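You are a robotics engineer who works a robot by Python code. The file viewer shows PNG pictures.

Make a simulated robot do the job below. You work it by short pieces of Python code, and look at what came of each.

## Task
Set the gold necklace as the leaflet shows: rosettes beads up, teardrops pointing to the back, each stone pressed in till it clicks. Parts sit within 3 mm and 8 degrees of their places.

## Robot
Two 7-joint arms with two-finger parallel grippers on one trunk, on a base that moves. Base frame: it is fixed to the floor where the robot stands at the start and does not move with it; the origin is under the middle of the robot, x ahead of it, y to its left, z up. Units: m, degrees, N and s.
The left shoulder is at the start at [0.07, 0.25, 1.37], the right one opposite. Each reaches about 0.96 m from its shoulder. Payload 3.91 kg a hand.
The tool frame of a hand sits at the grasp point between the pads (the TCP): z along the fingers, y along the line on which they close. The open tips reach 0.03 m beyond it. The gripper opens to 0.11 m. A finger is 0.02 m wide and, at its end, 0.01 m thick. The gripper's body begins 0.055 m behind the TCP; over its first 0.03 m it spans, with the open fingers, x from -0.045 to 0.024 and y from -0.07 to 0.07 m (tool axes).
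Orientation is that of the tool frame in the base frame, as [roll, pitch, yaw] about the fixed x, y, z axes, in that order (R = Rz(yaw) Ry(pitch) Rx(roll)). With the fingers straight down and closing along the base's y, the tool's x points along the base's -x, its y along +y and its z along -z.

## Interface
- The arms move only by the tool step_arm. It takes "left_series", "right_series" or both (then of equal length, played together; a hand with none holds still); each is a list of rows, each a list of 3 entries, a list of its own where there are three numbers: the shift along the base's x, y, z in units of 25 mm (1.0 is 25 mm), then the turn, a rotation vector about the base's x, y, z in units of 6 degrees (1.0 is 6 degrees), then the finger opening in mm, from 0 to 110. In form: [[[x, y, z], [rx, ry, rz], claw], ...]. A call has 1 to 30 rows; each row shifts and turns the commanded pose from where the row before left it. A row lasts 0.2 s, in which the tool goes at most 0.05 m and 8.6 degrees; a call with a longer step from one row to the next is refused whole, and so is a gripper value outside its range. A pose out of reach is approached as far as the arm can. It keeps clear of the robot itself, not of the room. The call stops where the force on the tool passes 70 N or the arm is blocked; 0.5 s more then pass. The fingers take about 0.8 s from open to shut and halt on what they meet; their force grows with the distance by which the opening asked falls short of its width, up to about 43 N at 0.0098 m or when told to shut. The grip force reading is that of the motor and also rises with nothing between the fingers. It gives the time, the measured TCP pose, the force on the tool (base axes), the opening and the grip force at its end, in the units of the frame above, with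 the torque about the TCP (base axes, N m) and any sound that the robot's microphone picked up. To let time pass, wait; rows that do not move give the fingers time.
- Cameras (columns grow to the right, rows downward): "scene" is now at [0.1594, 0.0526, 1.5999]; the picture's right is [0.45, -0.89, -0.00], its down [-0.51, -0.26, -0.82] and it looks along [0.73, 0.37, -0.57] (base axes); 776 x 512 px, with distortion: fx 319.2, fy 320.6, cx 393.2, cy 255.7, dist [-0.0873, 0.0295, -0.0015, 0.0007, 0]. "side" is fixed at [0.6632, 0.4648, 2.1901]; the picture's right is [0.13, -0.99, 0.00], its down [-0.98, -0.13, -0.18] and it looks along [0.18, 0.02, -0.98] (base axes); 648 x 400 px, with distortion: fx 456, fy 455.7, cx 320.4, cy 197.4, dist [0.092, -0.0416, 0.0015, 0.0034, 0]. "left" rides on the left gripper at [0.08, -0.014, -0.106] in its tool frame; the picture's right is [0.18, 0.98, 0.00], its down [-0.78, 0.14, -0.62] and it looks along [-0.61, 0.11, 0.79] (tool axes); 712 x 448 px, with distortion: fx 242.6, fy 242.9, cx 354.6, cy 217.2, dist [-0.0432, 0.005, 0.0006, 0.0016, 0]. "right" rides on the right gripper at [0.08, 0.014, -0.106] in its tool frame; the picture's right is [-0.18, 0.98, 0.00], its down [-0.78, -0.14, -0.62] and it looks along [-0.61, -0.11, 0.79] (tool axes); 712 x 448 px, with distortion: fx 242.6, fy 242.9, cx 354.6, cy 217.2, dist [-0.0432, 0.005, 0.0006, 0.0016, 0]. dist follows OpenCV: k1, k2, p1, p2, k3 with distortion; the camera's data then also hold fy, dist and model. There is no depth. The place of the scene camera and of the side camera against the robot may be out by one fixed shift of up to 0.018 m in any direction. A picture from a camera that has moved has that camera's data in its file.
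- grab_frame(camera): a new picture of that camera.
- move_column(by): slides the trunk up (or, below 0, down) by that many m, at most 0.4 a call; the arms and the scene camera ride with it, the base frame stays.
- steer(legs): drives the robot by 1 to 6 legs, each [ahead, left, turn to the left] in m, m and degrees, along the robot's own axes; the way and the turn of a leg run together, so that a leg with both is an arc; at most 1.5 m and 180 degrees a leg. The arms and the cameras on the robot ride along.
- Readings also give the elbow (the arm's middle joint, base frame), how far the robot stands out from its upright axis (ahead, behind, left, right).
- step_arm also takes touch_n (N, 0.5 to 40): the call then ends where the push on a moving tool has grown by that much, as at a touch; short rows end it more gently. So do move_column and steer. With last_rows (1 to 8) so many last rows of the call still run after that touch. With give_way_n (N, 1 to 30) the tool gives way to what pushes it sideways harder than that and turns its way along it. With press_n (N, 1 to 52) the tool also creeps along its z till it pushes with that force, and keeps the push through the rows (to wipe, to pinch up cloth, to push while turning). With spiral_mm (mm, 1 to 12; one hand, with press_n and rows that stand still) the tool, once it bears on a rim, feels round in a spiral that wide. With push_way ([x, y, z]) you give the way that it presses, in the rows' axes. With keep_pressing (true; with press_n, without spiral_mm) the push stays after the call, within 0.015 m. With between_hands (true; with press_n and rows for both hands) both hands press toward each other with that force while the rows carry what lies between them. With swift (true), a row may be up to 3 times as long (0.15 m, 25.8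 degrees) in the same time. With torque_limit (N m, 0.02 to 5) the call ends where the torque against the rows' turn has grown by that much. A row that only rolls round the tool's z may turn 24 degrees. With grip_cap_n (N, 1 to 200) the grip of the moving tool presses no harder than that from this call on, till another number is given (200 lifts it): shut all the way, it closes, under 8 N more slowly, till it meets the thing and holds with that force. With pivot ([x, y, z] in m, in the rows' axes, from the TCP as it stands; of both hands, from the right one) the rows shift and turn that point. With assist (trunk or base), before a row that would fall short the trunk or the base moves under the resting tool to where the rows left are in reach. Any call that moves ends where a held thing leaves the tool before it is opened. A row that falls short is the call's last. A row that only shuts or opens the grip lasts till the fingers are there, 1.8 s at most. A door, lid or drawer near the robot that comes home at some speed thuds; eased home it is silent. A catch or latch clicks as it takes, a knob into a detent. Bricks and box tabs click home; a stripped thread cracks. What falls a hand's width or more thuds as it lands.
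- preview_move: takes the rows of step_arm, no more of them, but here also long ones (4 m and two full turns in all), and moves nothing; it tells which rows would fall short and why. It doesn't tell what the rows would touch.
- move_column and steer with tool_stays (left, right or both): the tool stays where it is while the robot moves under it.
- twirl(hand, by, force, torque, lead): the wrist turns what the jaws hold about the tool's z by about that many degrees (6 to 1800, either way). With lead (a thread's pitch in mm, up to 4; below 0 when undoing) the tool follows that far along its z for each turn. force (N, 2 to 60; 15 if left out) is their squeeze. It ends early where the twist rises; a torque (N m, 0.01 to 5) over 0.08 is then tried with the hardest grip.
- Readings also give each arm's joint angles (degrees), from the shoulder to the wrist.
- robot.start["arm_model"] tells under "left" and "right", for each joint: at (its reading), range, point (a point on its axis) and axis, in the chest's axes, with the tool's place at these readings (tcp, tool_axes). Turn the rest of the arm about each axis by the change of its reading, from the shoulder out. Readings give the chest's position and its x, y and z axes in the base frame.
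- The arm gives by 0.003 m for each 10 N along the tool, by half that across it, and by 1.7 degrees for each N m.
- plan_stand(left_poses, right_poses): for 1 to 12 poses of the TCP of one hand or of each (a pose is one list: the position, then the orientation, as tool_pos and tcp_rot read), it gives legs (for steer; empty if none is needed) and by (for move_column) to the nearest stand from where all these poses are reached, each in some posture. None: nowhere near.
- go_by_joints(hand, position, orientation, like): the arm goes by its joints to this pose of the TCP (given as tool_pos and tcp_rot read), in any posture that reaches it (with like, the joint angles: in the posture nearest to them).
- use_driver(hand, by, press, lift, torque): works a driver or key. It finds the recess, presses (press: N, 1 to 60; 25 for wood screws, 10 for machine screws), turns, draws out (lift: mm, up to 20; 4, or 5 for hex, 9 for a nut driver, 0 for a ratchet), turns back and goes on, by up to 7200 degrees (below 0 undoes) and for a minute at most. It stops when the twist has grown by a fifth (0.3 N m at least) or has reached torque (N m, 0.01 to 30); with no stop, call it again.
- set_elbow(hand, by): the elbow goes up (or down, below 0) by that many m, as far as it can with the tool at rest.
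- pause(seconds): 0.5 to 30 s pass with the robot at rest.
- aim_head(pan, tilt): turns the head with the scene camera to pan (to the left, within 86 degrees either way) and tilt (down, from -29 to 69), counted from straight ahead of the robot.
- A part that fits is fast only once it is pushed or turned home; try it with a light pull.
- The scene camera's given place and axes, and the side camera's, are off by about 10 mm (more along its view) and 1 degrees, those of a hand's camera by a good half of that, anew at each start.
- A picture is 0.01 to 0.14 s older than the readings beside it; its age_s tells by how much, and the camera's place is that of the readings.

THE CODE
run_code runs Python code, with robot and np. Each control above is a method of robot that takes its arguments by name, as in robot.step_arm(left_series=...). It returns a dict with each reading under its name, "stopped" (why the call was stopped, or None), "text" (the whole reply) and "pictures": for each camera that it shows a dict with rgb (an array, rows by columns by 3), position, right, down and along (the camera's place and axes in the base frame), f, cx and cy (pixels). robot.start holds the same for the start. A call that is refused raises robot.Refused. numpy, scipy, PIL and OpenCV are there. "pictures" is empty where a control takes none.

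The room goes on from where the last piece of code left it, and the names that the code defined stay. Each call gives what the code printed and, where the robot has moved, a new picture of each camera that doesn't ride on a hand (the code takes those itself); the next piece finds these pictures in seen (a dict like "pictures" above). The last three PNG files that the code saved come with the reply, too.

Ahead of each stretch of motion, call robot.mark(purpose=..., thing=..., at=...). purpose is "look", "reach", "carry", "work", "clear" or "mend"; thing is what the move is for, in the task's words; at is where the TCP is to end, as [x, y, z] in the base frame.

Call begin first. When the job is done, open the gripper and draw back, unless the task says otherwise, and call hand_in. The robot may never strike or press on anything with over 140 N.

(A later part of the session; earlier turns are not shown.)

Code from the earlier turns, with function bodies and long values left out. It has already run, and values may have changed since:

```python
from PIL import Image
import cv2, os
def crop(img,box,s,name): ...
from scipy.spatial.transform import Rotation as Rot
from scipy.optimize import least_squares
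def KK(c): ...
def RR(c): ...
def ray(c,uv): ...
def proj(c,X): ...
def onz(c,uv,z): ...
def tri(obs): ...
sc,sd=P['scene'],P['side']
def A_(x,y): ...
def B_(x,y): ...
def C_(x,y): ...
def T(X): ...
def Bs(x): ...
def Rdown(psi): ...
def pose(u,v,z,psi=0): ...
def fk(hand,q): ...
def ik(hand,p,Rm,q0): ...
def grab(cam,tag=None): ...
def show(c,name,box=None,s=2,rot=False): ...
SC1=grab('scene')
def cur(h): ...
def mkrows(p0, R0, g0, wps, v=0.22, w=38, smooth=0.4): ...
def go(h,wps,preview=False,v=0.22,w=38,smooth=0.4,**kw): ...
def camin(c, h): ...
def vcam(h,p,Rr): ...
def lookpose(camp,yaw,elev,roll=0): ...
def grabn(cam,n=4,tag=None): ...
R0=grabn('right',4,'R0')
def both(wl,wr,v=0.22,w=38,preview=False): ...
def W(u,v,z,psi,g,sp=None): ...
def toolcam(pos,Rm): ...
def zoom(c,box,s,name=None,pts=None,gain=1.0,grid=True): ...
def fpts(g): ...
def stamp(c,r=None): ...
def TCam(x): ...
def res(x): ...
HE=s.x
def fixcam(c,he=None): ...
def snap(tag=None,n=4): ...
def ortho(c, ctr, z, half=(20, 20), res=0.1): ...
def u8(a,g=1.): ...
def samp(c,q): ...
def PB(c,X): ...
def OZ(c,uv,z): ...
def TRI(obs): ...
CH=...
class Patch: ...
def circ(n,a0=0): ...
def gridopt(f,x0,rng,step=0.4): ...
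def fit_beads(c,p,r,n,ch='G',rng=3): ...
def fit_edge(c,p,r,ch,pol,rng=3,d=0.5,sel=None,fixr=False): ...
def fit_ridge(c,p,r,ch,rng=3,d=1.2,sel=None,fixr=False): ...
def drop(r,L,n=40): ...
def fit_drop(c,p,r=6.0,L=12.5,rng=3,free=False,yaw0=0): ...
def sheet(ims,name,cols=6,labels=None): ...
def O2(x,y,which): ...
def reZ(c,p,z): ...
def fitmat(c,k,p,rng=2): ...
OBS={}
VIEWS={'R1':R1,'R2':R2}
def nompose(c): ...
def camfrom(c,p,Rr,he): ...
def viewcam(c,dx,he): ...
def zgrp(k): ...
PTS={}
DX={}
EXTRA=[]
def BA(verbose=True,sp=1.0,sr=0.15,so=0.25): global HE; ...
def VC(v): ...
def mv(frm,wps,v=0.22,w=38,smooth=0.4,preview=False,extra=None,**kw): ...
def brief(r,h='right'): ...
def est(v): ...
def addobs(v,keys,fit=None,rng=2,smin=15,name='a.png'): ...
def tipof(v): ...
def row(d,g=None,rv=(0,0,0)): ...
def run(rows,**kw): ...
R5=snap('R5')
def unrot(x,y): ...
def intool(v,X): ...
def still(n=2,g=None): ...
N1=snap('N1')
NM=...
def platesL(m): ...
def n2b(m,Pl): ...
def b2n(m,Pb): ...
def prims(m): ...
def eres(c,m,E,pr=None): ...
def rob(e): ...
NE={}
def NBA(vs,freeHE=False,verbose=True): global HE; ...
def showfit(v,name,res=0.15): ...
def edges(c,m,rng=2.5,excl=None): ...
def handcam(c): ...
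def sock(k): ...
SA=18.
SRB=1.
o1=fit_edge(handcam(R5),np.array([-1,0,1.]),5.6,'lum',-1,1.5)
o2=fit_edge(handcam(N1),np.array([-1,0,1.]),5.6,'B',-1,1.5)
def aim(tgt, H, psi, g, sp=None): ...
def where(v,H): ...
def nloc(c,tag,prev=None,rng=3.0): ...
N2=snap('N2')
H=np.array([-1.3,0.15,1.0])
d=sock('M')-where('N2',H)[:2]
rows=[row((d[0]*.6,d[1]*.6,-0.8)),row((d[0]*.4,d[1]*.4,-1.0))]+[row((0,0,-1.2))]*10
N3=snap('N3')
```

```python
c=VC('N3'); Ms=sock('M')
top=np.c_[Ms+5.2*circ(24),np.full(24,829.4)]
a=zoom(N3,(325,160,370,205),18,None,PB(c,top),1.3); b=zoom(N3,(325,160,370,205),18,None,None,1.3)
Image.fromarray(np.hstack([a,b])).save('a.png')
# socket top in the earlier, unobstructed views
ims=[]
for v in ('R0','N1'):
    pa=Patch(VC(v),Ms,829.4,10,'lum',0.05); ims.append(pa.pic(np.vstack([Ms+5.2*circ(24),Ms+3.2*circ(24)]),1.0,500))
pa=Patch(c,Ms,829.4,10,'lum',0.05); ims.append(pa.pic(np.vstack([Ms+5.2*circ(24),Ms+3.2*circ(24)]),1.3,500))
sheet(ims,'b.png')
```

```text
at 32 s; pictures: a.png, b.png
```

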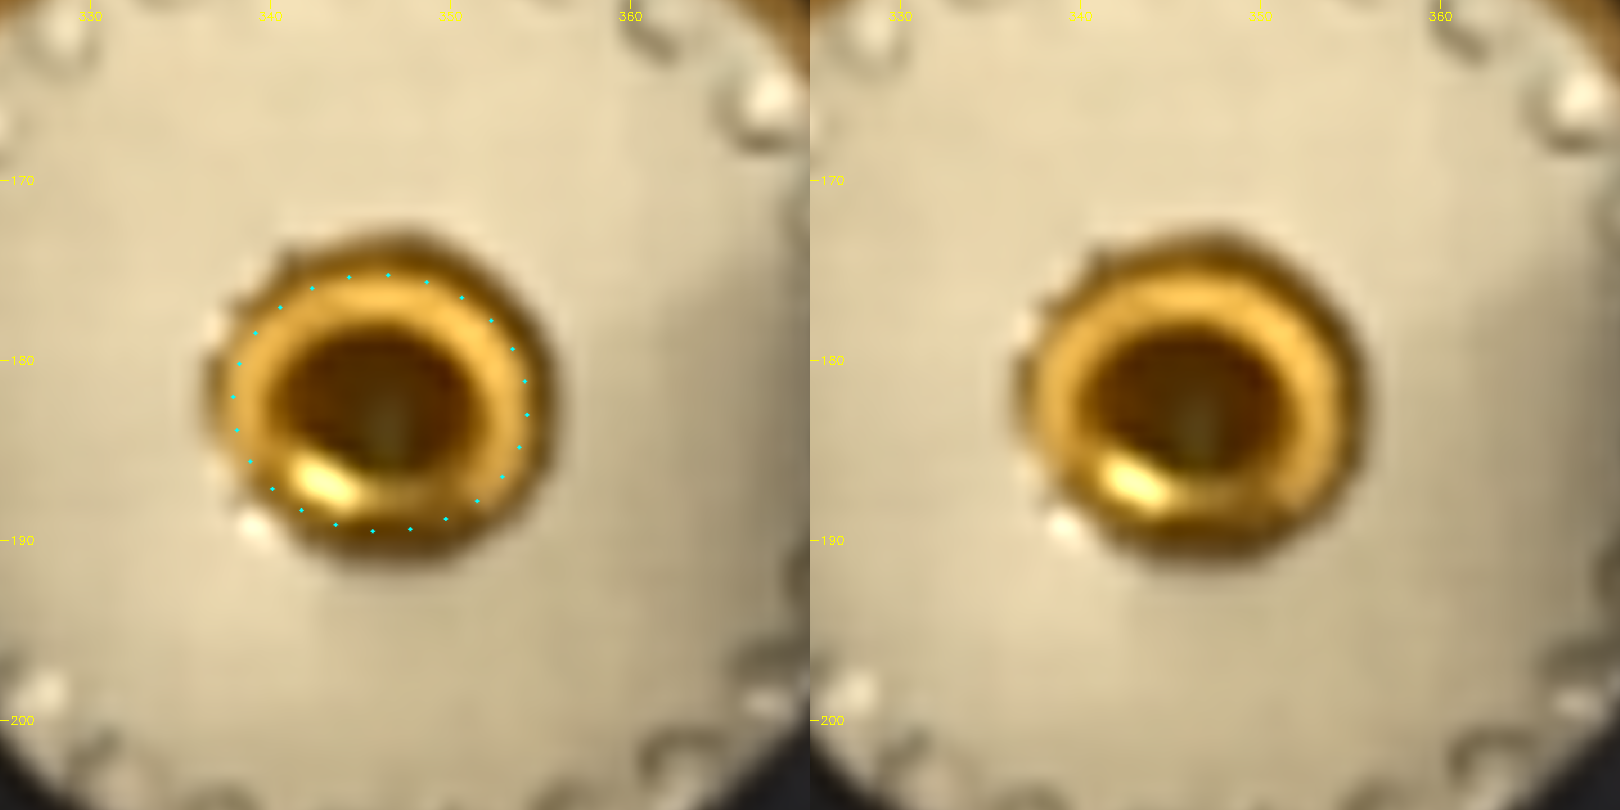

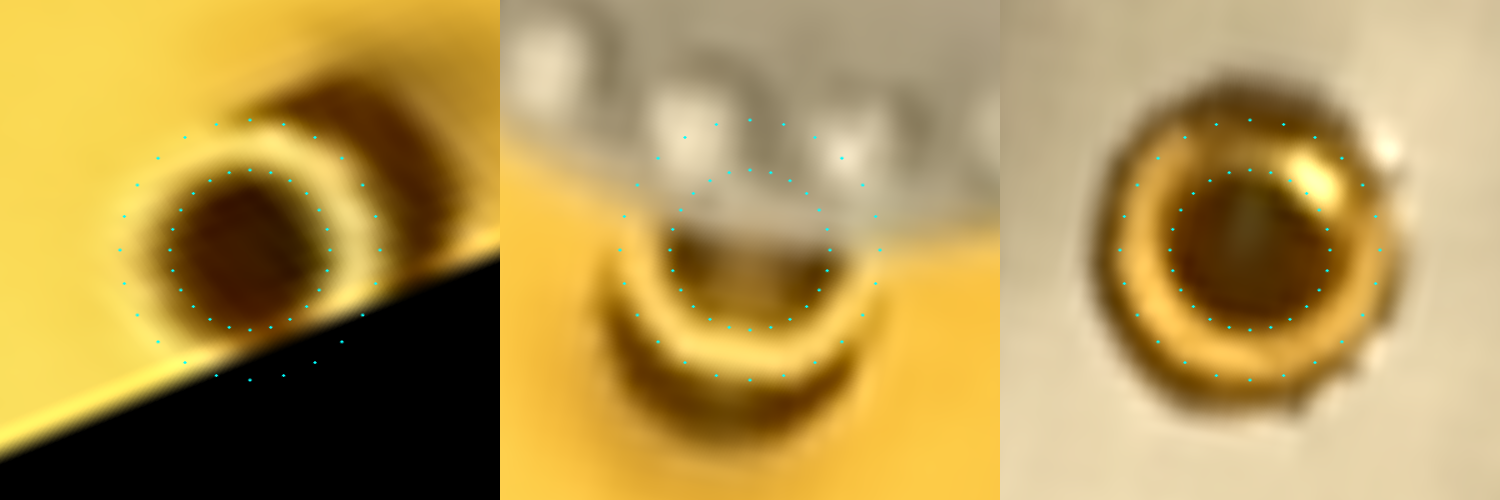

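```python
rows=[row((0.25,-0.5,0))]+[row((0,0,-0.8))]*9
r=run(rows,touch_n=4)
N4=snap('N4'); nloc(N4,'N4'); print(where('N4',H),sock('M')); zoom(N4,(290,130,410,230),10,'a.png')
```

```text
t 35.0 stop stopped in row 10 (right hand): the force on the tool changed by as much as was asked; the commanded pose now lies on the row's line, as far along as the tool got uvz [751.5 393.8 853.9] F [-0.2 -0.2  0.4] Tq [0.01 0.02 0.  ] gap 0.0363 gf 11.7 elbow [0.79 0.03 1.07]
   >> stopped in row 10 (right hand): the force on the tool changed by as much as was asked; the commanded pose now lies on the row's line, as far along as the tool got
cam-derived tcp [750.7 394.6 853. ] rot err [ 0.01 -0.05 -0.19] | read [751.5 393.8 853.9] [-0.2   0.   -0.32]
N4 dx [ 0.65 -0.26 -0.03 -0.04 -0.01  0.02] n 205 mad 0.142 tilt [-0.14 -0.03 -0.23]
[750.476  394.0172 824.405 ] [750.1011 393.4733]
at 35 s; pictures: scene, side, a.png
```

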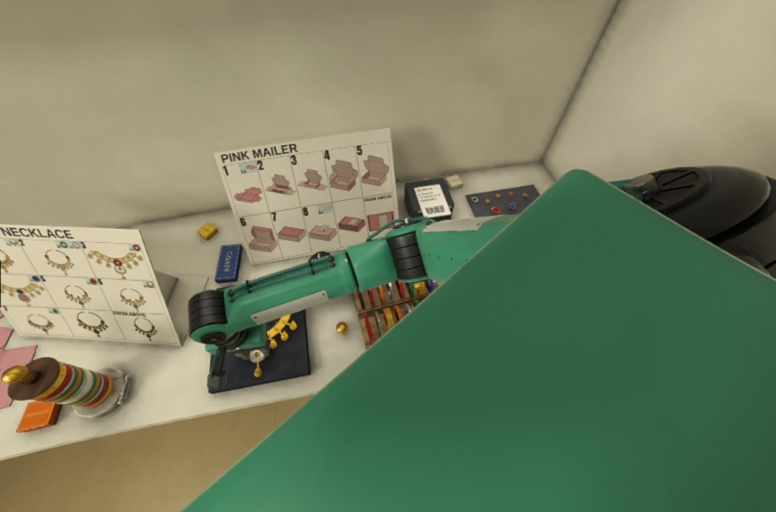

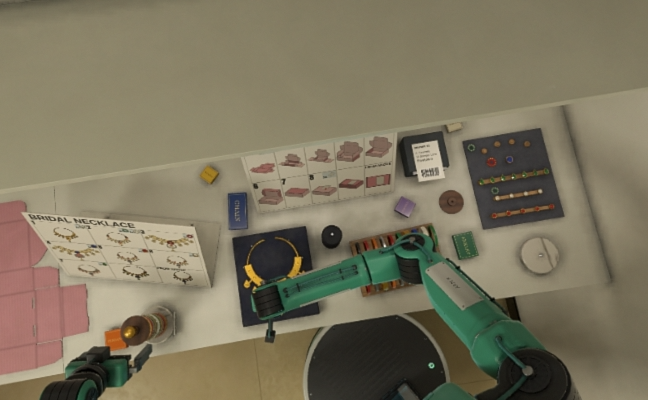

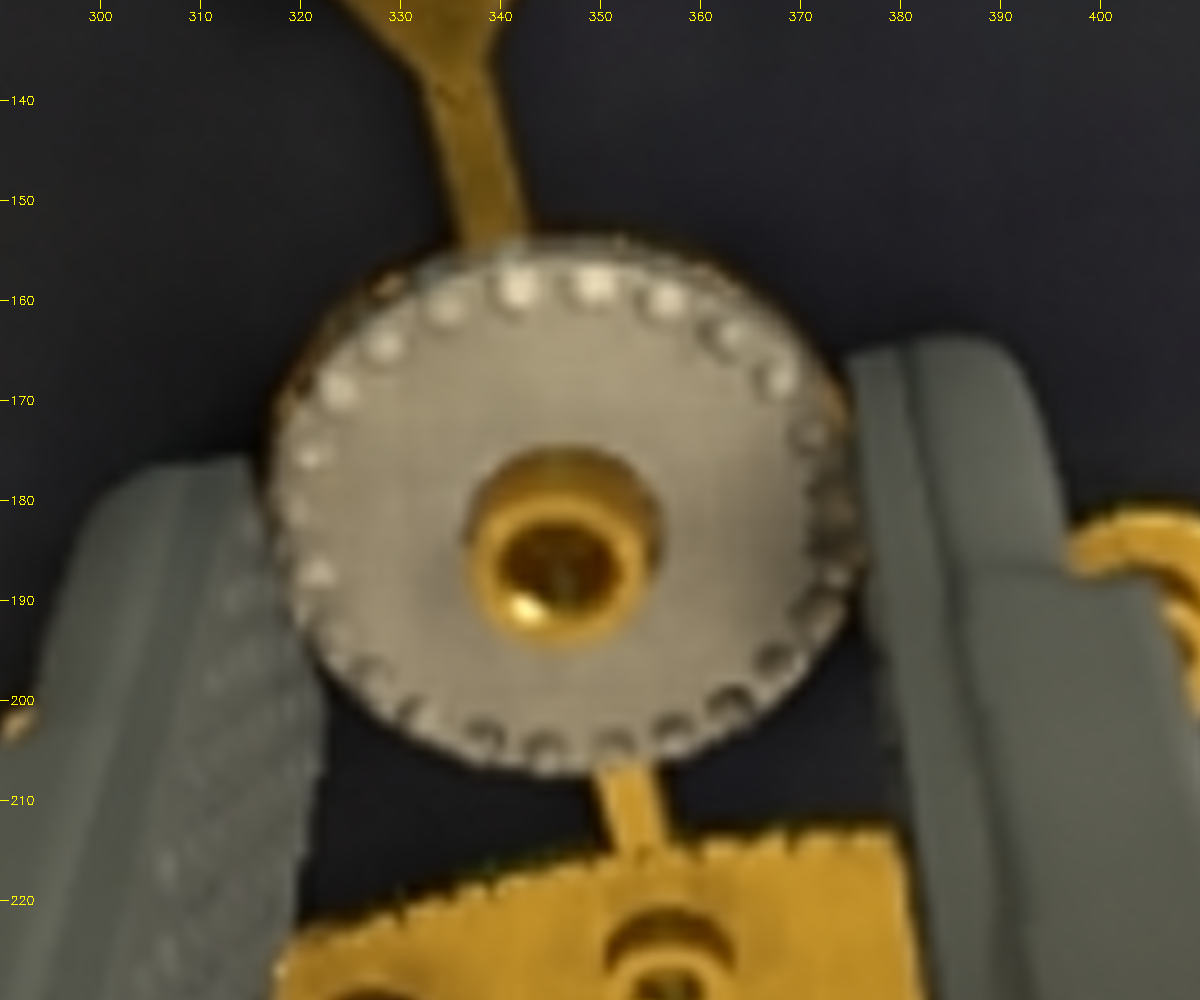

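```python
def fingermask(c,gap,extra=None):
    tc=TCam(HE); m=np.zeros((448,712),np.uint8); g=gap/2000
    for sg in (-1,1):
        for (z0,z1,t0,t1) in ((0.031,0.008,0.0115,0.012),(0.012,-0.05,0.019,0.028)):
            X=[[x,sg*(g+t),z] for x in(-.011,.011) for z,tt in((z0,t0),(z1,t1)) for t in(-0.0003,tt)]
            cv2.fillConvexPoly(m,cv2.convexHull(proj(tc,X).astype(np.int32)),1)
    cv2.fillConvexPoly(m,np.array([[150,278],[560,232],[712,448],[60,448]],np.int32),1)
    return m
RAD={'W':20,'Rr':15,'g':11.5,'B':11,'t':8,'p':7.5,'r':8}
GONE={'W'}
def visible(c,k,mask):
    p=PTS[k]; Pp=p[:2]+RAD[zgrp(k)]*circ(16); 
    if k[0]=='t': Pp=np.vstack([Pp,p[:2]+[12,0]])
    X=np.c_[Pp,np.full(len(Pp),p[2])]; dep=(Bs(X/1000)-c['position'])@np.array(c['along'])
    if dep.min()<0.04: return False
    q=PB(c,X)
    if q.min()<2 or q[:,0].max()>709 or q[:,1].max()>445: return False
    return not mask[q[:,1].round().astype(int),q[:,0].round().astype(int)].any()
def fitmat(c,k,p,rng=2):
    if k=='Rr': return fit_beads(c,p,12.5,16,'G',rng)
    if k[0]=='g': return fit_beads(c,p,9.2,12,'R',rng)
    if k=='B': return fit_ridge(c,p,9.3,'R',rng)
    if k[0]=='t': return fit_drop(c,p,rng=rng)
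    if k[0]=='p': return fit_ridge(c,p,5.8,'gold',rng)
    if k[0]=='r': return fit_ridge(c,p,6.3,'G',rng)
def mloc(c,tag,skip=(),name='b.png',rng=2.5,dx0=None):
    VIEWS[tag]=c; DX[tag]=np.zeros(6) if dx0 is None else np.array(dx0); vc=VC(tag); mask=fingermask(c,c['gap']*1000); ob={}; ims=[]; lab=[]
    for k in PTS:
        if k in GONE or k in skip or not visible(vc,k,mask): continue
        o=fitmat(vc,k,PTS[k],rng); ims.append(cv2.resize(o['im'],(170,170),interpolation=cv2.INTER_AREA)); lab.append('%s %.0f'%(k,o['s']))
        if o['s']>18: ob[k]=PB(vc,o['p'])[0]
    ks=list(ob); X=np.array([PTS[k] for k in ks]); Q=np.array([ob[k] for k in ks])
    f=lambda x:np.r_[x[:3]/1.0,x[3:]/0.12,rob((PB(viewcam(c,x,HE),X)-Q).ravel()/0.25)]
    if ks: DX[tag]=least_squares(f,DX[tag]).x
    vc=VC(tag); seenp={k:OZ(vc,ob[k],PTS[k][2])[0] for k in ks}
    print(tag,'dx',DX[tag].round(2),'tilt',tipof(tag)[1].round(2),{k:(seenp[k]-PTS[k])[:2].round(1).tolist() for k in ks})
    for k in ks:
        if np.linalg.norm(seenp[k]-PTS[k])<1.0: OBS[(tag,k)]=ob[k]
    if name and ims: sheet(ims,name,8,lab)
    return seenp
robot.mark(purpose="clear",thing="white rosette",at=list(Bs([.751,.394,.90])))
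r=run([row((0,0,0),40.5),row((0,0,0),40.5)])
g2=PTS['g2']
wp=[W(751,394,885,0,40.5,0.09),W(756,260,985,0,36),W(860,-120,985,0,32),W(g2[0],g2[1],885,0,32),W(g2[0],g2[1],851,0,32,0.08)]
robot.mark(purpose="reach",thing="green rosette",at=list(Bs([g2[0]/1000,g2[1]/1000,.838])))
r=mv(est('N4'),wp,v=0.26,extra=still(2,32))
c=snap('G2a'); sp_=mloc(c,'G2a'); print(tipof('G2a')[0],sp_.get('g2')); zoom(c,(150,0,560,280),3.5,'a.png')
```

```text
t 35.8 stop None uvz [751.7 394.  854.1] F [-0.1  0.3  0.1] Tq [-0.   -0.01  0.01] gap 0.0403 gf 0.1 elbow [0.79 0.03 1.07]
t 41.5 stop None uvz [ 962.6 -297.7  848.9] F [ 0.7 -0.1  0.5] Tq [ 0.03 -0.01  0.02] gap 0.0329 gf 0.0 elbow [ 0.76 -0.4   1.34]
cam-derived tcp [ 962.8 -297.   849. ] rot err [-0.15  0.16  0.29] | read [ 962.6 -297.7  848.9] [-0.1   0.2   0.28]
G2a dx [-1.15  1.52  0.75 -0.12 -0.17  0.07] tilt [-0.24  0.01  0.35] {'g2': [0.2, -0.1], 't5': [-0.1, 0.1], 't6': [-0.0, 0.2], 'p1': [0.1, 0.0], 'p2': [0.1, -0.1], 'p3': [0.1, 0.1], 'p4': [-0.0, 0.1], 'r1': [0.0, -0.1], 'r2': [0.0, 0.0], 'r3': [0.0, -0.1], 'r4': [-0.1, 0.0], 'r5': [-0.1, 0.0], 't2': [-0.2, 0.1], 't7': [-0.1, 0.2]}
[ 961.571  -295.9249  819.7069] [ 963.4936 -296.6089  810.5622]
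at 41 s; pictures: scene, side, b.png, a.png
```

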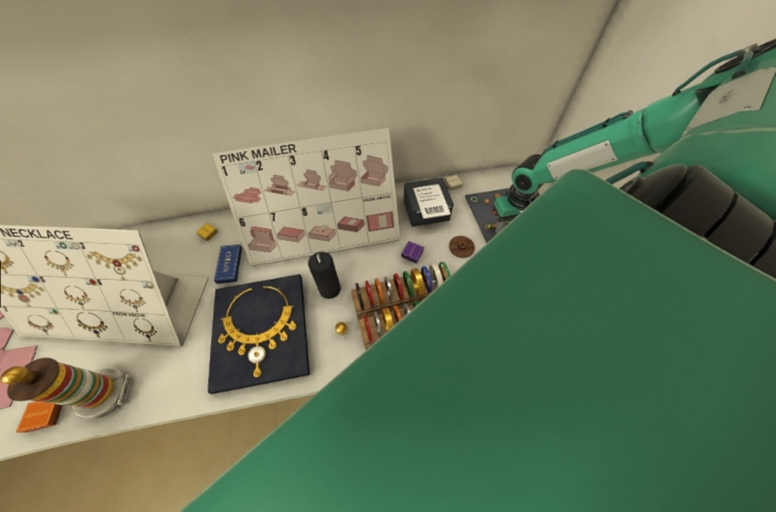

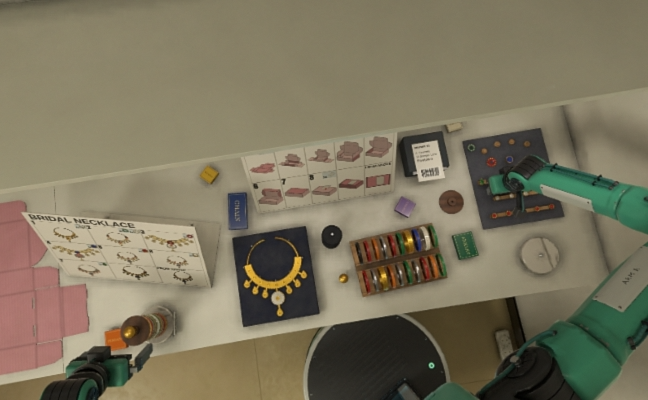

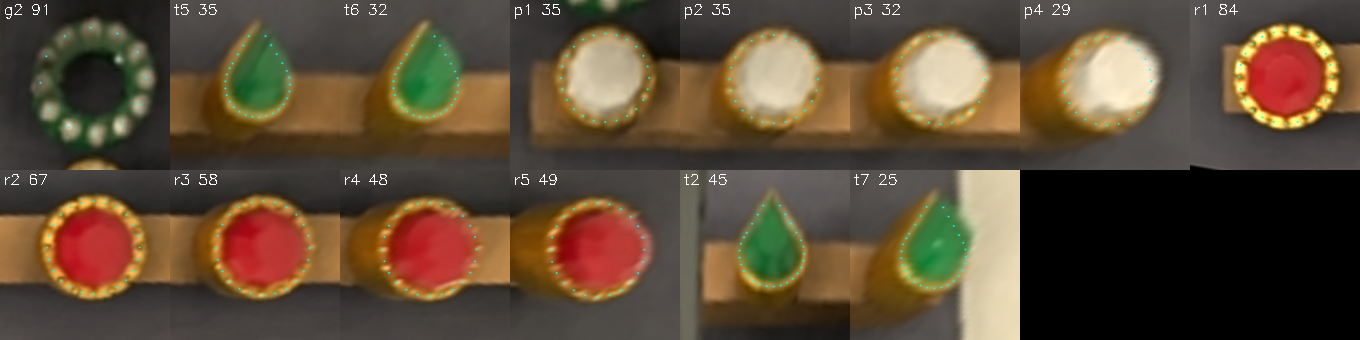

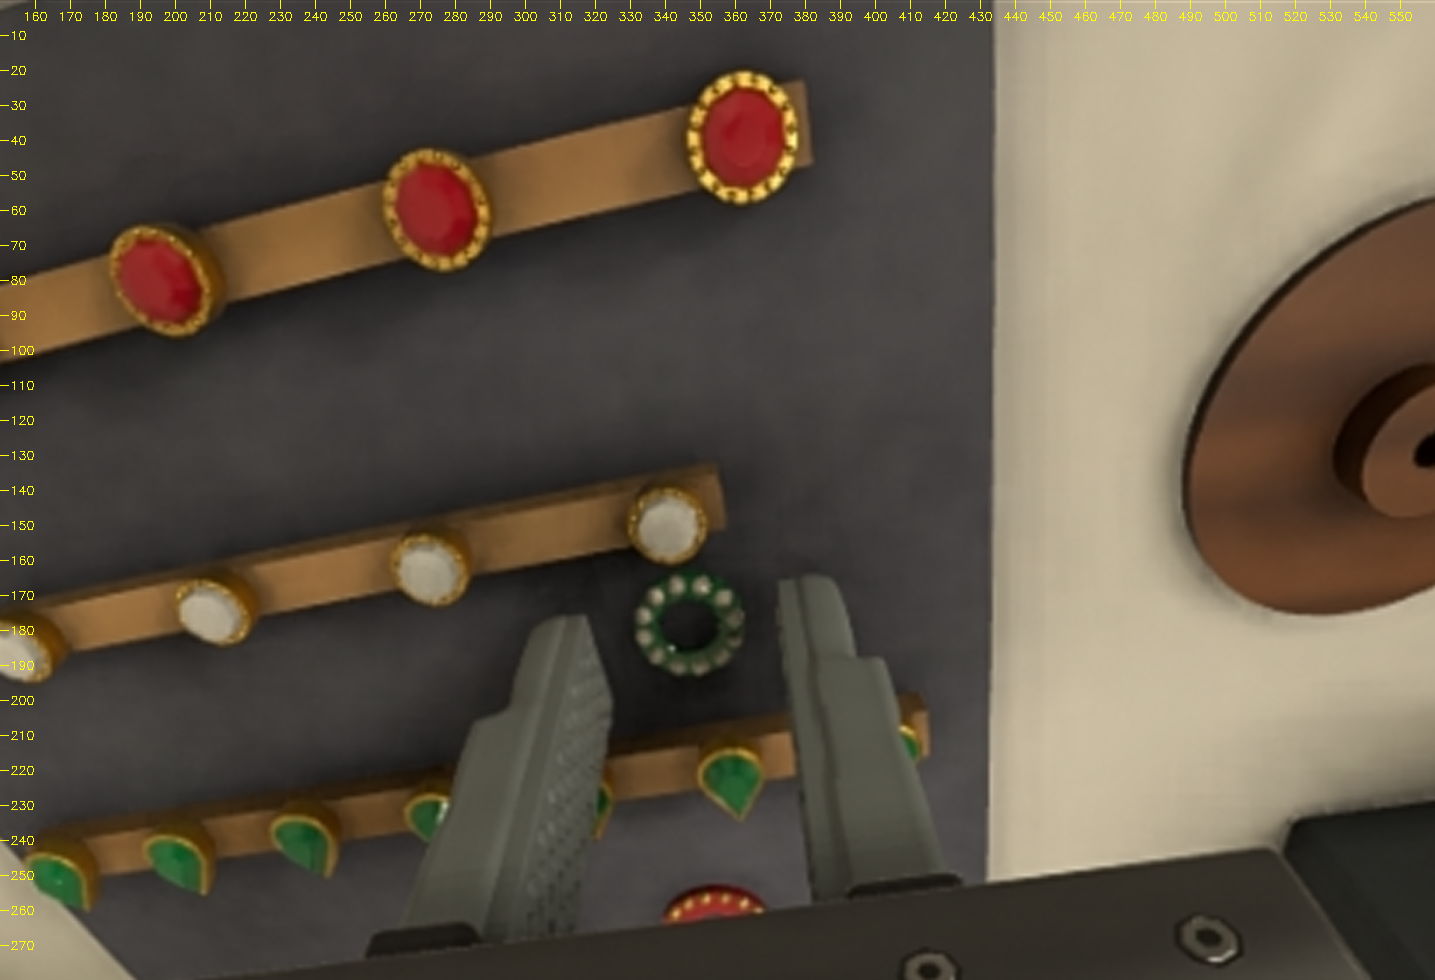

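```python
def BA(verbose=True,sp=0.8,sr=0.12,so=0.25):
    vs=[v for v in VIEWS if any(a==v for a,_ in OBS)]; ks=sorted({k for (_,k) in OBS}); gs=sorted({zgrp(k) for k in ks})
    x0=np.r_[np.concatenate([DX[v] for v in vs]),np.concatenate([PTS[k][:2] for k in ks]),[np.mean([PTS[k][2] for k in ks if zgrp(k)==g]) for g in gs]]
    nv=len(vs); ki={k:i for i,k in enumerate(ks)}; gi=np.array([gs.index(zgrp(k)) for k in ks])
    vo={v:([ki[k] for (a,k) in OBS if a==v],np.array([o for (a,k),o in OBS.items() if a==v])) for v in vs}; NP={v:nompose(VIEWS[v]) for v in vs}
    def un(x): return x[:6*nv].reshape(-1,6),np.c_[x[6*nv:6*nv+2*len(ks)].reshape(-1,2),x[6*nv+2*len(ks):][gi]]
    def f(x,sep=False):
        dx,X=un(x); o=[(dx[:,:3]/sp).ravel(),(dx[:,3:]/sr).ravel()]; ev={}
        for i,v in enumerate(vs):
            p,Rr=NP[v]; c=camfrom(VIEWS[v],p+Bs(dx[i,:3])/1000,Rot.from_rotvec(np.radians(Bs(dx[i,3:6])))*Rr,HE)
            e=(PB(c,X[vo[v][0]])-vo[v][1]); ev[v]=e; o.append(rob(e.ravel()/so))
        D={k:X[i] for k,i in ki.items()}
        for fn in EXTRA: o.append(np.atleast_1d(fn(D,dict(zip(vs,dx)),HE)))
        return ev if sep else np.concatenate(o)
    s=least_squares(f,x0,max_nfev=15); dx,X=un(s.x)
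    for v,d in zip(vs,dx): DX[v]=d
    for k in ks: PTS[k]=X[ki[k]]
    global ZMAT; ZMAT=tipof('R4')[0][2]
    if verbose: print({g:round(z,1) for g,z in zip(gs,s.x[-len(gs):].tolist())},'mat',round(ZMAT,1),'rms',np.sqrt(np.mean(np.vstack(list(f(s.x,True).values()))**2)).round(2))
BA(); tp,tl=tipof('G2a'); print(tp,PTS['g2'])
d=np.r_[PTS['g2'][:2],ZMAT+0.6]-tp; print(d)
rows=[row((d[0]*.4,d[1]*.4,d[2]*.25)),row((d[0]*.4,d[1]*.4,d[2]*.3)),row((d[0]*.2,d[1]*.2,d[2]*.25)),row((0,0,d[2]*.13)),row((0,0,d[2]*.07))]+still(1)
r=run(rows,touch_n=3)
c=snap('G2b'); sp_=mloc(c,'G2b'); print(tipof('G2b')[0],sp_.get('g2'))
```

```text
{'B': 820.6, 'Rr': 811.1, 'W': 809.2, 'g': 811.3, 'p': 820.8, 'r': 821.1, 't': 820.4} mat 807.6 rms 0.05
[ 961.9256 -296.4831  819.8116] [ 963.4621 -297.0578  811.2506]
[  1.5365  -0.5747 -11.5922]
t 43.0 stop None uvz [ 964.3 -297.3  838.9] F [-0.7 -0.1  0.1] Tq [0.02 0.03 0.02] gap 0.0329 gf 0.0 elbow [ 0.76 -0.4   1.32]
cam-derived tcp [ 963.5 -295.6  838.1] rot err [-0.05  0.2   0.35] | read [ 964.3 -297.3  838.9] [-0.1   0.2   0.18]
G2b dx [-0.25 -0.13  0.09 -0.08 -0.02  0.03] tilt [-0.15  0.18  0.3 ] {'g2': [0.2, -0.1], 't5': [0.0, -0.1], 't6': [-0.0, 0.2], 'p1': [-0.0, 0.0], 'p2': [0.0, -0.0], 'p3': [0.1, -0.0], 'p4': [0.0, 0.1], 'r1': [-0.0, 0.0], 'r2': [-0.0, 0.0], 'r3': [0.0, -0.0], 'r4': [-0.0, 0.0], 'r5': [0.0, 0.0], 't2': [-0.1, -0.0], 't7': [-0.3, 0.1]}
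[ 963.5756 -296.6163  808.6094] [ 963.6443 -297.1551  811.2506]
at 43 s; pictures: scene, side, b.png
```

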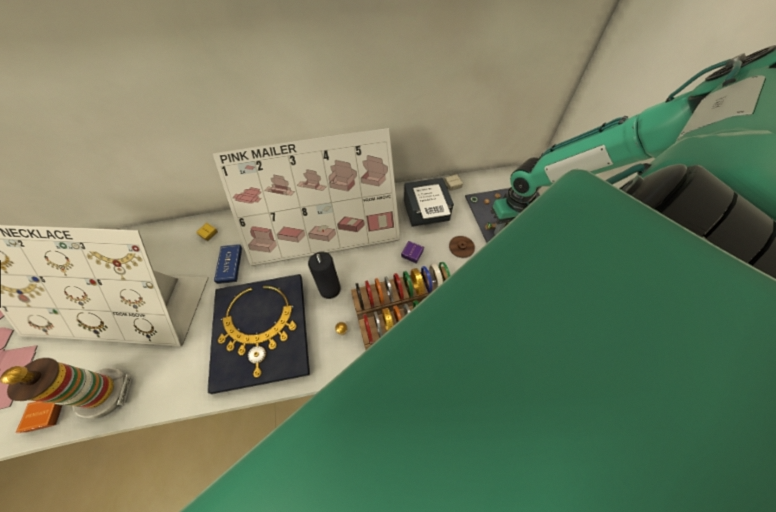

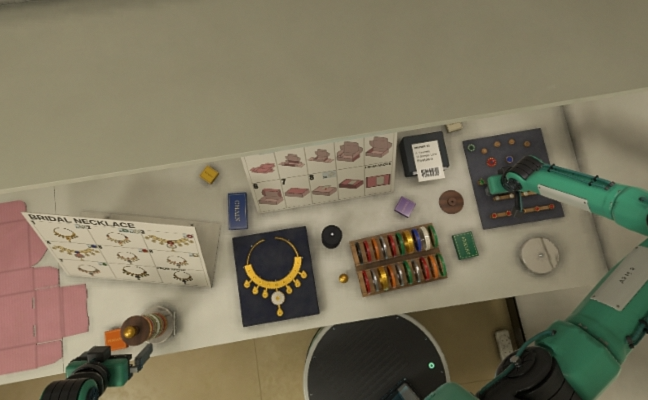

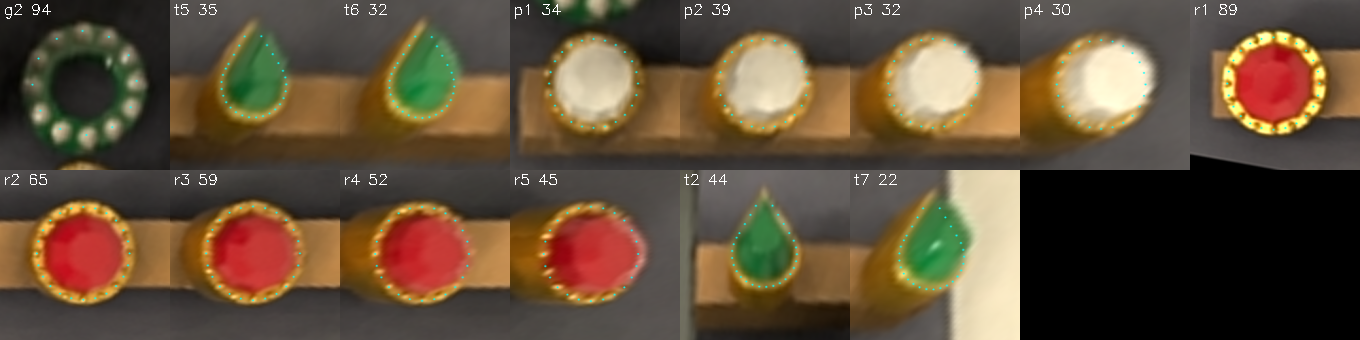

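```python
r=run([row((0,-0.4,-0.4),28),row((0,0,0),12),row((0,0,0),12),row((0,0,0),12)],grip_cap_n=15)
c=snap('G2c'); GONE.add('g2'); mloc(c,'G2c',name=None); tp,_=tipof('G2c'); h=PTS['g2'][2]-tp[2]
o=fitmat(handcam(c),'g2',np.array([0,0,h]),1.5); H=o['p']; print(tp,H,o['r']); zoom(c,(290,130,410,230),7,'a.png',gain=1.6)
def fit_sock(v,k,z,r=3.7,fixr=False,rng=1.2):
    c=VC(v); p=sock(k); cp=T(c['position'])*1000; dn=(cp[:2]-p)/np.linalg.norm(cp[:2]-p)
    return fit_ridge(c,np.r_[p,z],r,'lum',rng,d=1.5,sel=lambda D:D@dn>-0.25,fixr=fixr)
ims=[];lab=[];SO={}
for v,ks in {'R0':['b%d'%i for i in range(1,10)]+['d1','d2','d3','d6','d7'],'N1':['b1','b2','d1','d2','d6','d7'],'N2':['b2','b5','b6','d1','d2'],'N3':['b2','b5','b6','d1','d2']}.items():
    for k in ks:
        z=NM['z']+(5 if k in('b1','b9') else 4); o=fit_sock(v,k,z); ims.append(cv2.resize(o['im'],(200,200),interpolation=cv2.INTER_AREA)); lab.append(v+k); SO[(v,k)]=PB(VC(v),o['p'])[0]
        print(v,k,(o['p'][:2]-sock(k)).round(2),round(o['r'],2),round(o['s']))
sheet(ims,'b.png',8,lab)
```

```text
t 44.8 stop None uvz [ 964.4 -297.5  838.6] F [ 0.5 -0.1  0.4] Tq [-0.02  0.02  0.01] gap 0.0203 gf 12.3 elbow [ 0.76 -0.4   1.33]
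cam-derived tcp [ 963.5 -295.8  837.8] rot err [-0.06  0.21  0.36] | read [ 964.4 -297.5  838.6] [-0.1   0.2   0.18]
G2c dx [-0.23 -0.16  0.14 -0.09 -0.05  0.02] tilt [-0.17  0.16  0.29] {'t5': [0.0, -0.1], 't6': [-0.1, 0.2], 'p1': [0.0, 0.0], 'p2': [0.0, -0.0], 'p3': [0.1, -0.1], 'p4': [0.0, 0.1], 'r1': [-0.1, -0.0], 'r2': [-0.0, 0.0], 'r3': [0.1, -0.0], 'r4': [0.0, 0.0], 'r5': [-0.0, 0.0], 't7': [-0.2, 0.1]}
[ 963.6447 -296.8765  808.352 ] [0.2121 0.2477 2.8987] 9.319532073085448
R0 b1 [-0.04 -1.15] 3.43 55
R0 b2 [ 0.11 -0.27] 3.07 60
R0 b3 [ 0.1  -0.09] 3.3 69
R0 b4 [ 0.07 -0.28] 3.04 65
R0 b5 [0.05 0.05] 3.59 73
R0 b6 [ 0.19 -0.27] 3.16 69
R0 b7 [ 0.07 -0.05] 3.56 63
R0 b8 [ 0.36 -0.23] 3.17 68
R0 b9 [ 0.06 -0.69] 3.65 54
R0 d1 [0.01 0.05] 3.64 57
R0 d2 [-0.07  0.33] 3.8 69
R0 d3 [-0.08  0.34] 3.84 71
R0 d6 [0.04 0.18] 3.94 67
R0 d7 [0.03 0.28] 3.97 55
N1 b1 [-1.07 -0.46] 3.42 52
N1 b2 [-0.13 -0.02] 3.05 50
N1 d1 [0.24 0.16] 3.69 55
N1 d2 [0.2  0.11] 3.77 62
N1 d6 [ 0.2  -0.17] 3.75 60
N1 d7 [ 0.01 -0.22] 3.66 52
N2 b2 [ 0.07 -0.13] 3.12 49
N2 b5 [ 0.27 -0.13] 3.52 65
N2 b6 [ 0.05 -0.13] 3.1 57
N2 d1 [0.28 0.09] 3.51 57
N2 d2 [0.32 0.03] 3.71 61
N3 b2 [ 0.23 -0.05] 3.12 50
N3 b5 [ 0.18 -0.07] 3.41 62
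N3 b6 [-0.   -0.17] 3.15 53
N3 d1 [0.33 0.18] 3.57 58
N3 d2 [0.25 0.07] 3.64 65
at 45 s; pictures: scene, side, a.png, b.png
```

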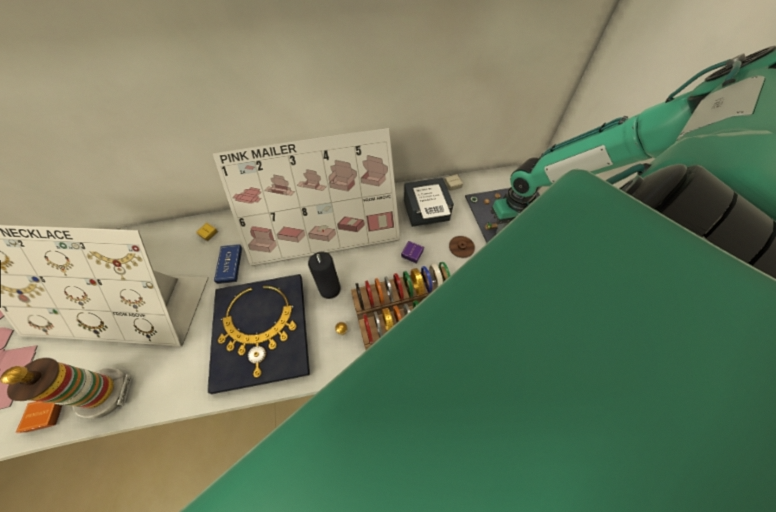

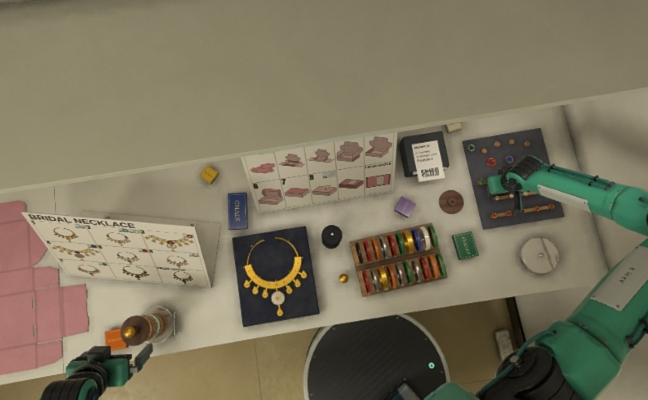

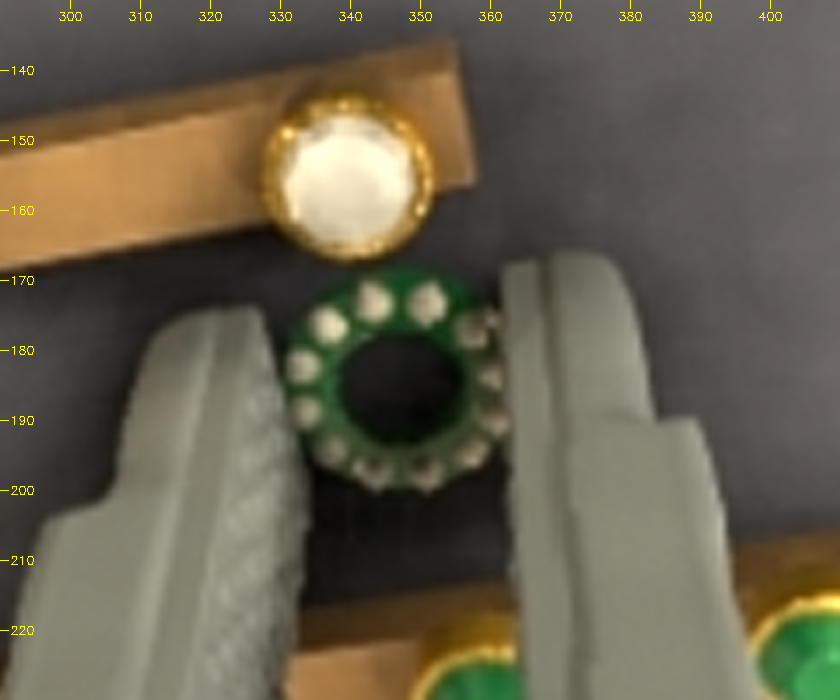

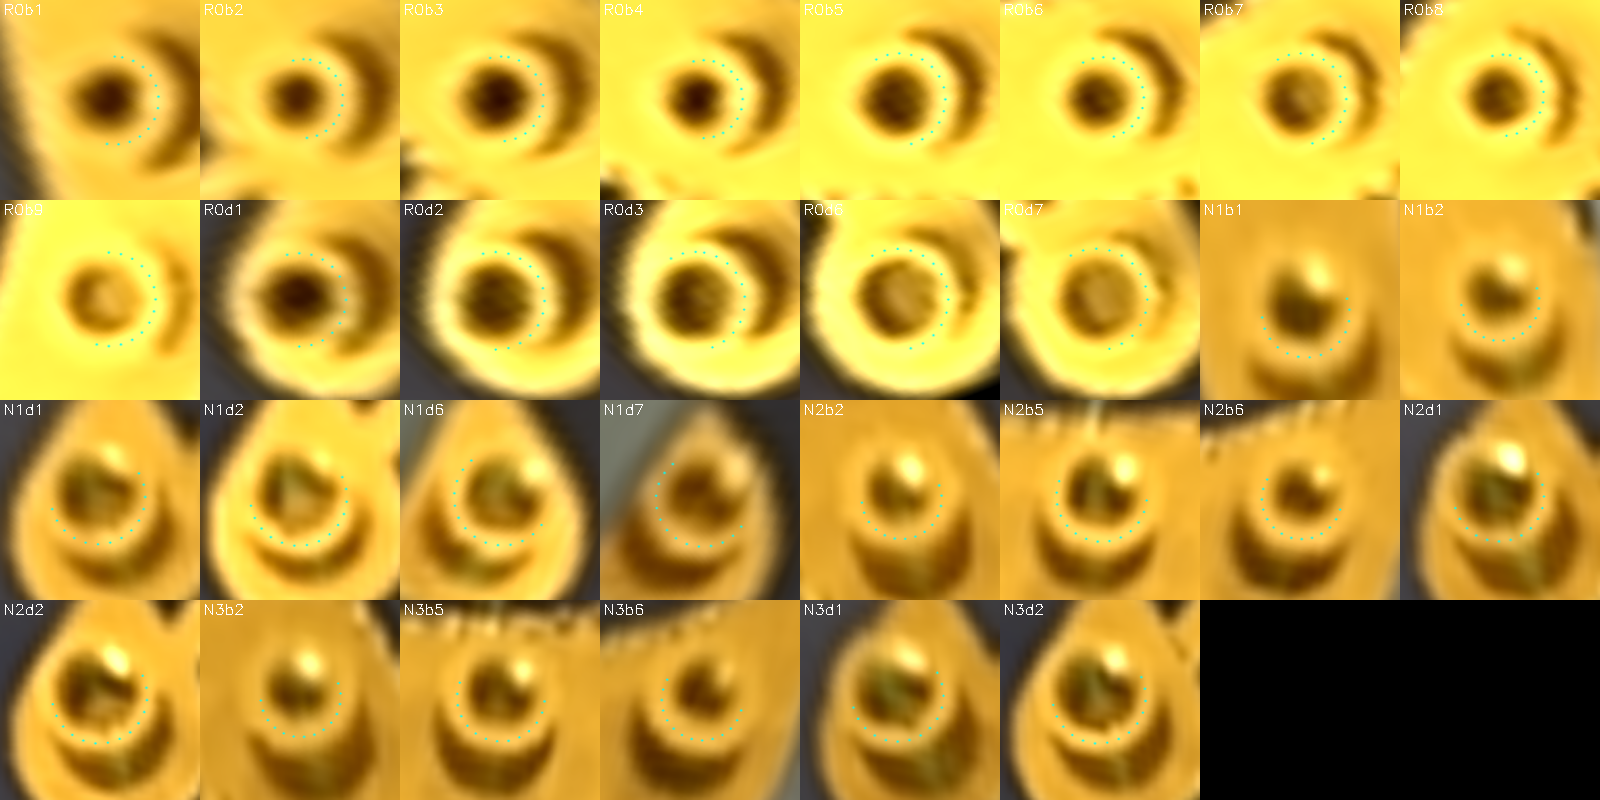

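```python
print('leaf bottom',TRI([(VC('R0'),unrot(240,655)),(VC('N1'),(542.9,167.4))]))
print('leaf top',TRI([(VC('R0'),unrot(148,208)),(sd,A_(778,308)),(SC1,(497.5,316))]))
print('post top',TRI([(VC('R0'),unrot(799,674)),(SC1,(400+1250/6,370+692/6))]))
pR,RR0=R0['tp'],R0['tr']
box=np.array([[x,y,z] for x in(-.045,.024) for y in(-.07,.07) for z in(-.055,-.085)])
zoom(SC1,(540,320,760,490),6,'a.png',proj(SC1,pR+RR0.apply(box)))
s_=seen['side']; zoom(seen['scene'],(130,230,400,420),5,'b.png')
```

```text
leaf bottom (array([811.97, 585.36, 802.74]), array([-0.4, -0.4,  0.8,  0.3]))
leaf top (array([ 950.58,  540.74, 1068.21]), array([ 6.3,  0.9, -1.2, -1.4,  0.7,  2.1]))
post top (array([892.39, 209.76, 973.79]), array([-6.2, -1.8, -2.6, -2.3]))
at 45 s; pictures: a.png, b.png
```

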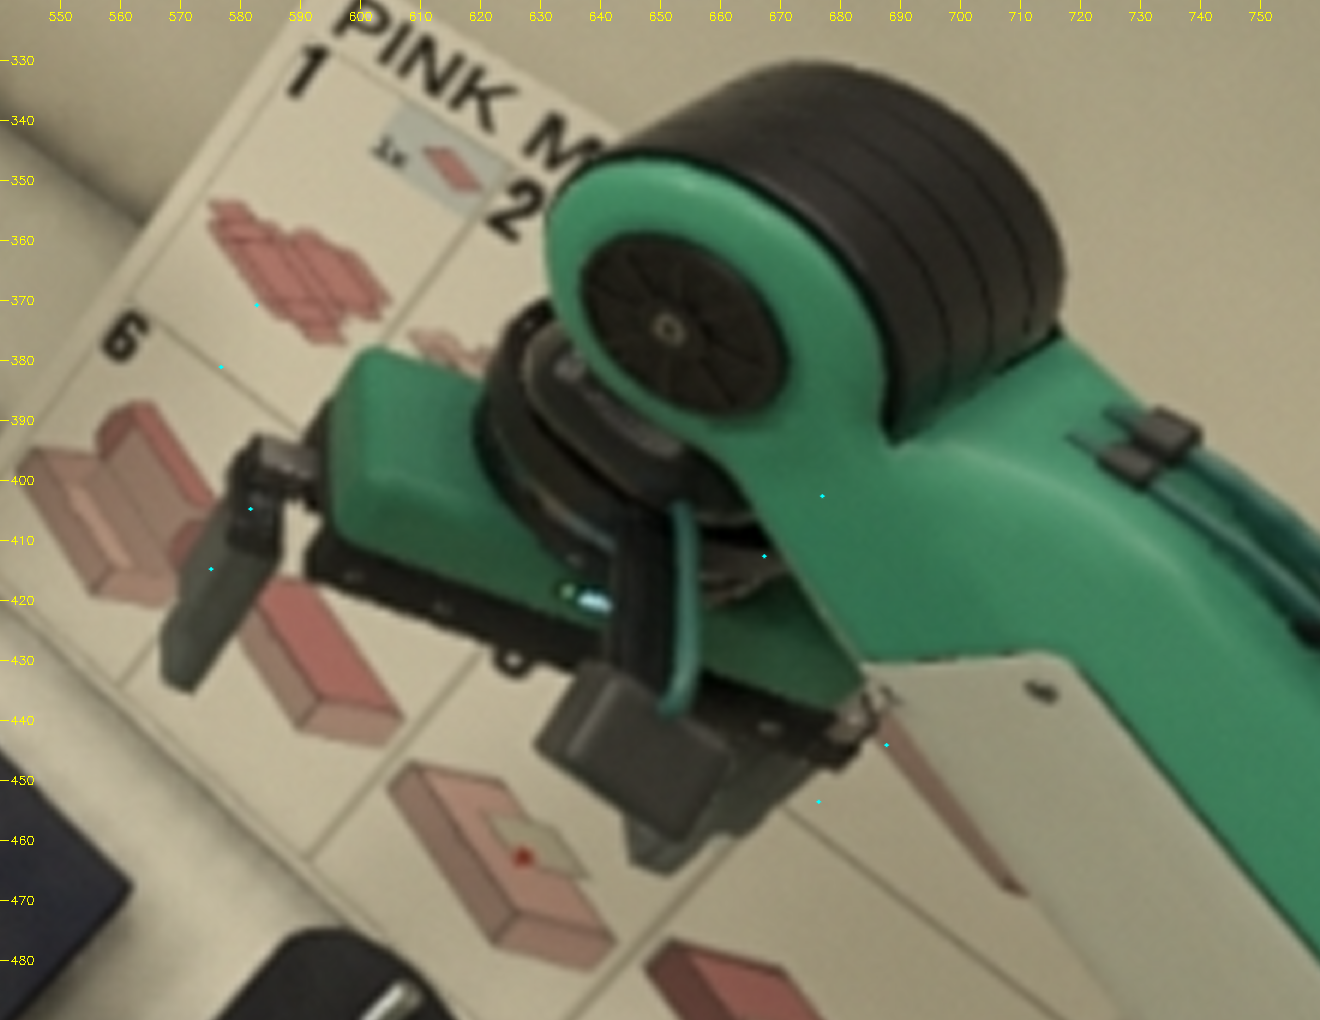

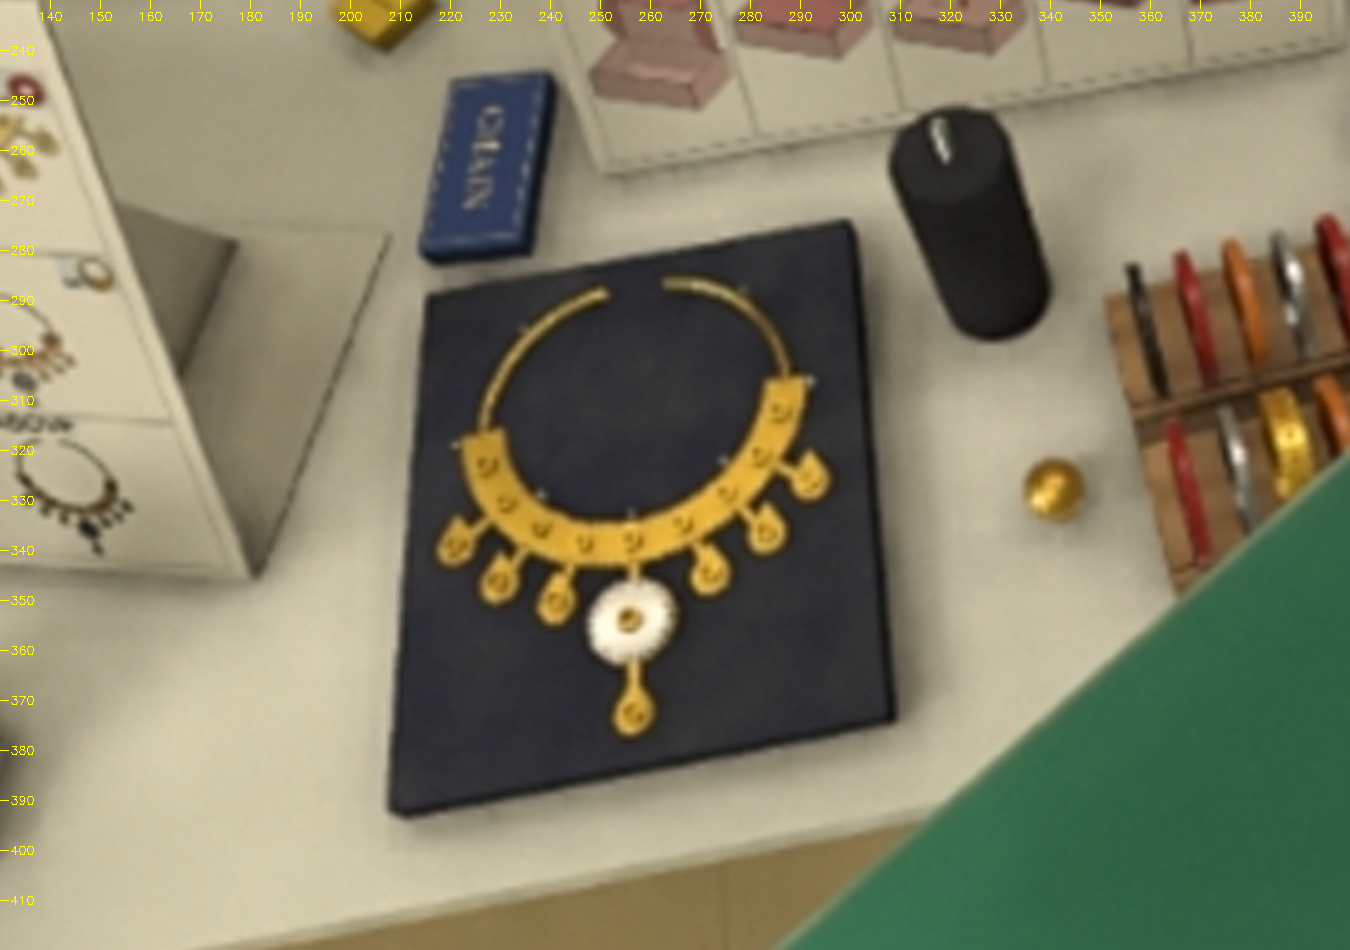

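```python
def carry(frm,tgt,H,psi,g,lift=45,v=0.26):
    p=T(frm[0])*1000; ps0=np.degrees((frm[1]*Rdown(0).inv()).as_rotvec()[2])
    wp=[W(p[0],p[1],p[2]+14,ps0,g,0.05),W(p[0]-2,p[1]+3,p[2]+lift+10,ps0,g,0.14),W(min(p[0]-15,870),-120,985,ps0+(psi-ps0)*.3,g),W(min(tgt[0],785),240,988,ps0+(psi-ps0)*.8,g),
        aim(np.r_[tgt[:2],tgt[2]+32],H,psi,g,0.2),aim(tgt,H,psi,g,0.07)]
    return mv(frm,wp,v=v,extra=still(2,g))
ZS=NM['z']+3.9
robot.mark(purpose="carry",thing="green rosette",at=list(Bs(np.r_[sock('b1'),854]/1000)))
r=carry(est('G2c'),np.r_[sock('b1'),ZS+4+3.65],H,12,12); print(r['right_joint angles'])
c=snap('G2d'); nloc(c,'G2d'); o=fitmat(handcam(c),'g2',H,1.5); print(o['p'],o['r']); print(where('G2d',o['p']),sock('b1')); zoom(c,(200,60,480,260),5,'a.png',gain=1.2)
```

```text
Traceback (most recent call last):
  File "code36", line 9, in <module>
    r=carry(est('G2c'),np.r_[sock('b1'),ZS+4+3.65],H,12,12); print(r['right_joint angles'])
  File "code36", line 6, in carry
    return mv(frm,wp,v=v,extra=still(2,g))
  File "code17", line 7, in mv
    r=robot.step_arm(right_series=rows[i:i+30],**kw); ST['r']=r; GAP['right']=rows[i:i+30][-1][2]
Refused: row 6 steps farther than a row can; nothing moved
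at 45 s; pictures: scene, side
```

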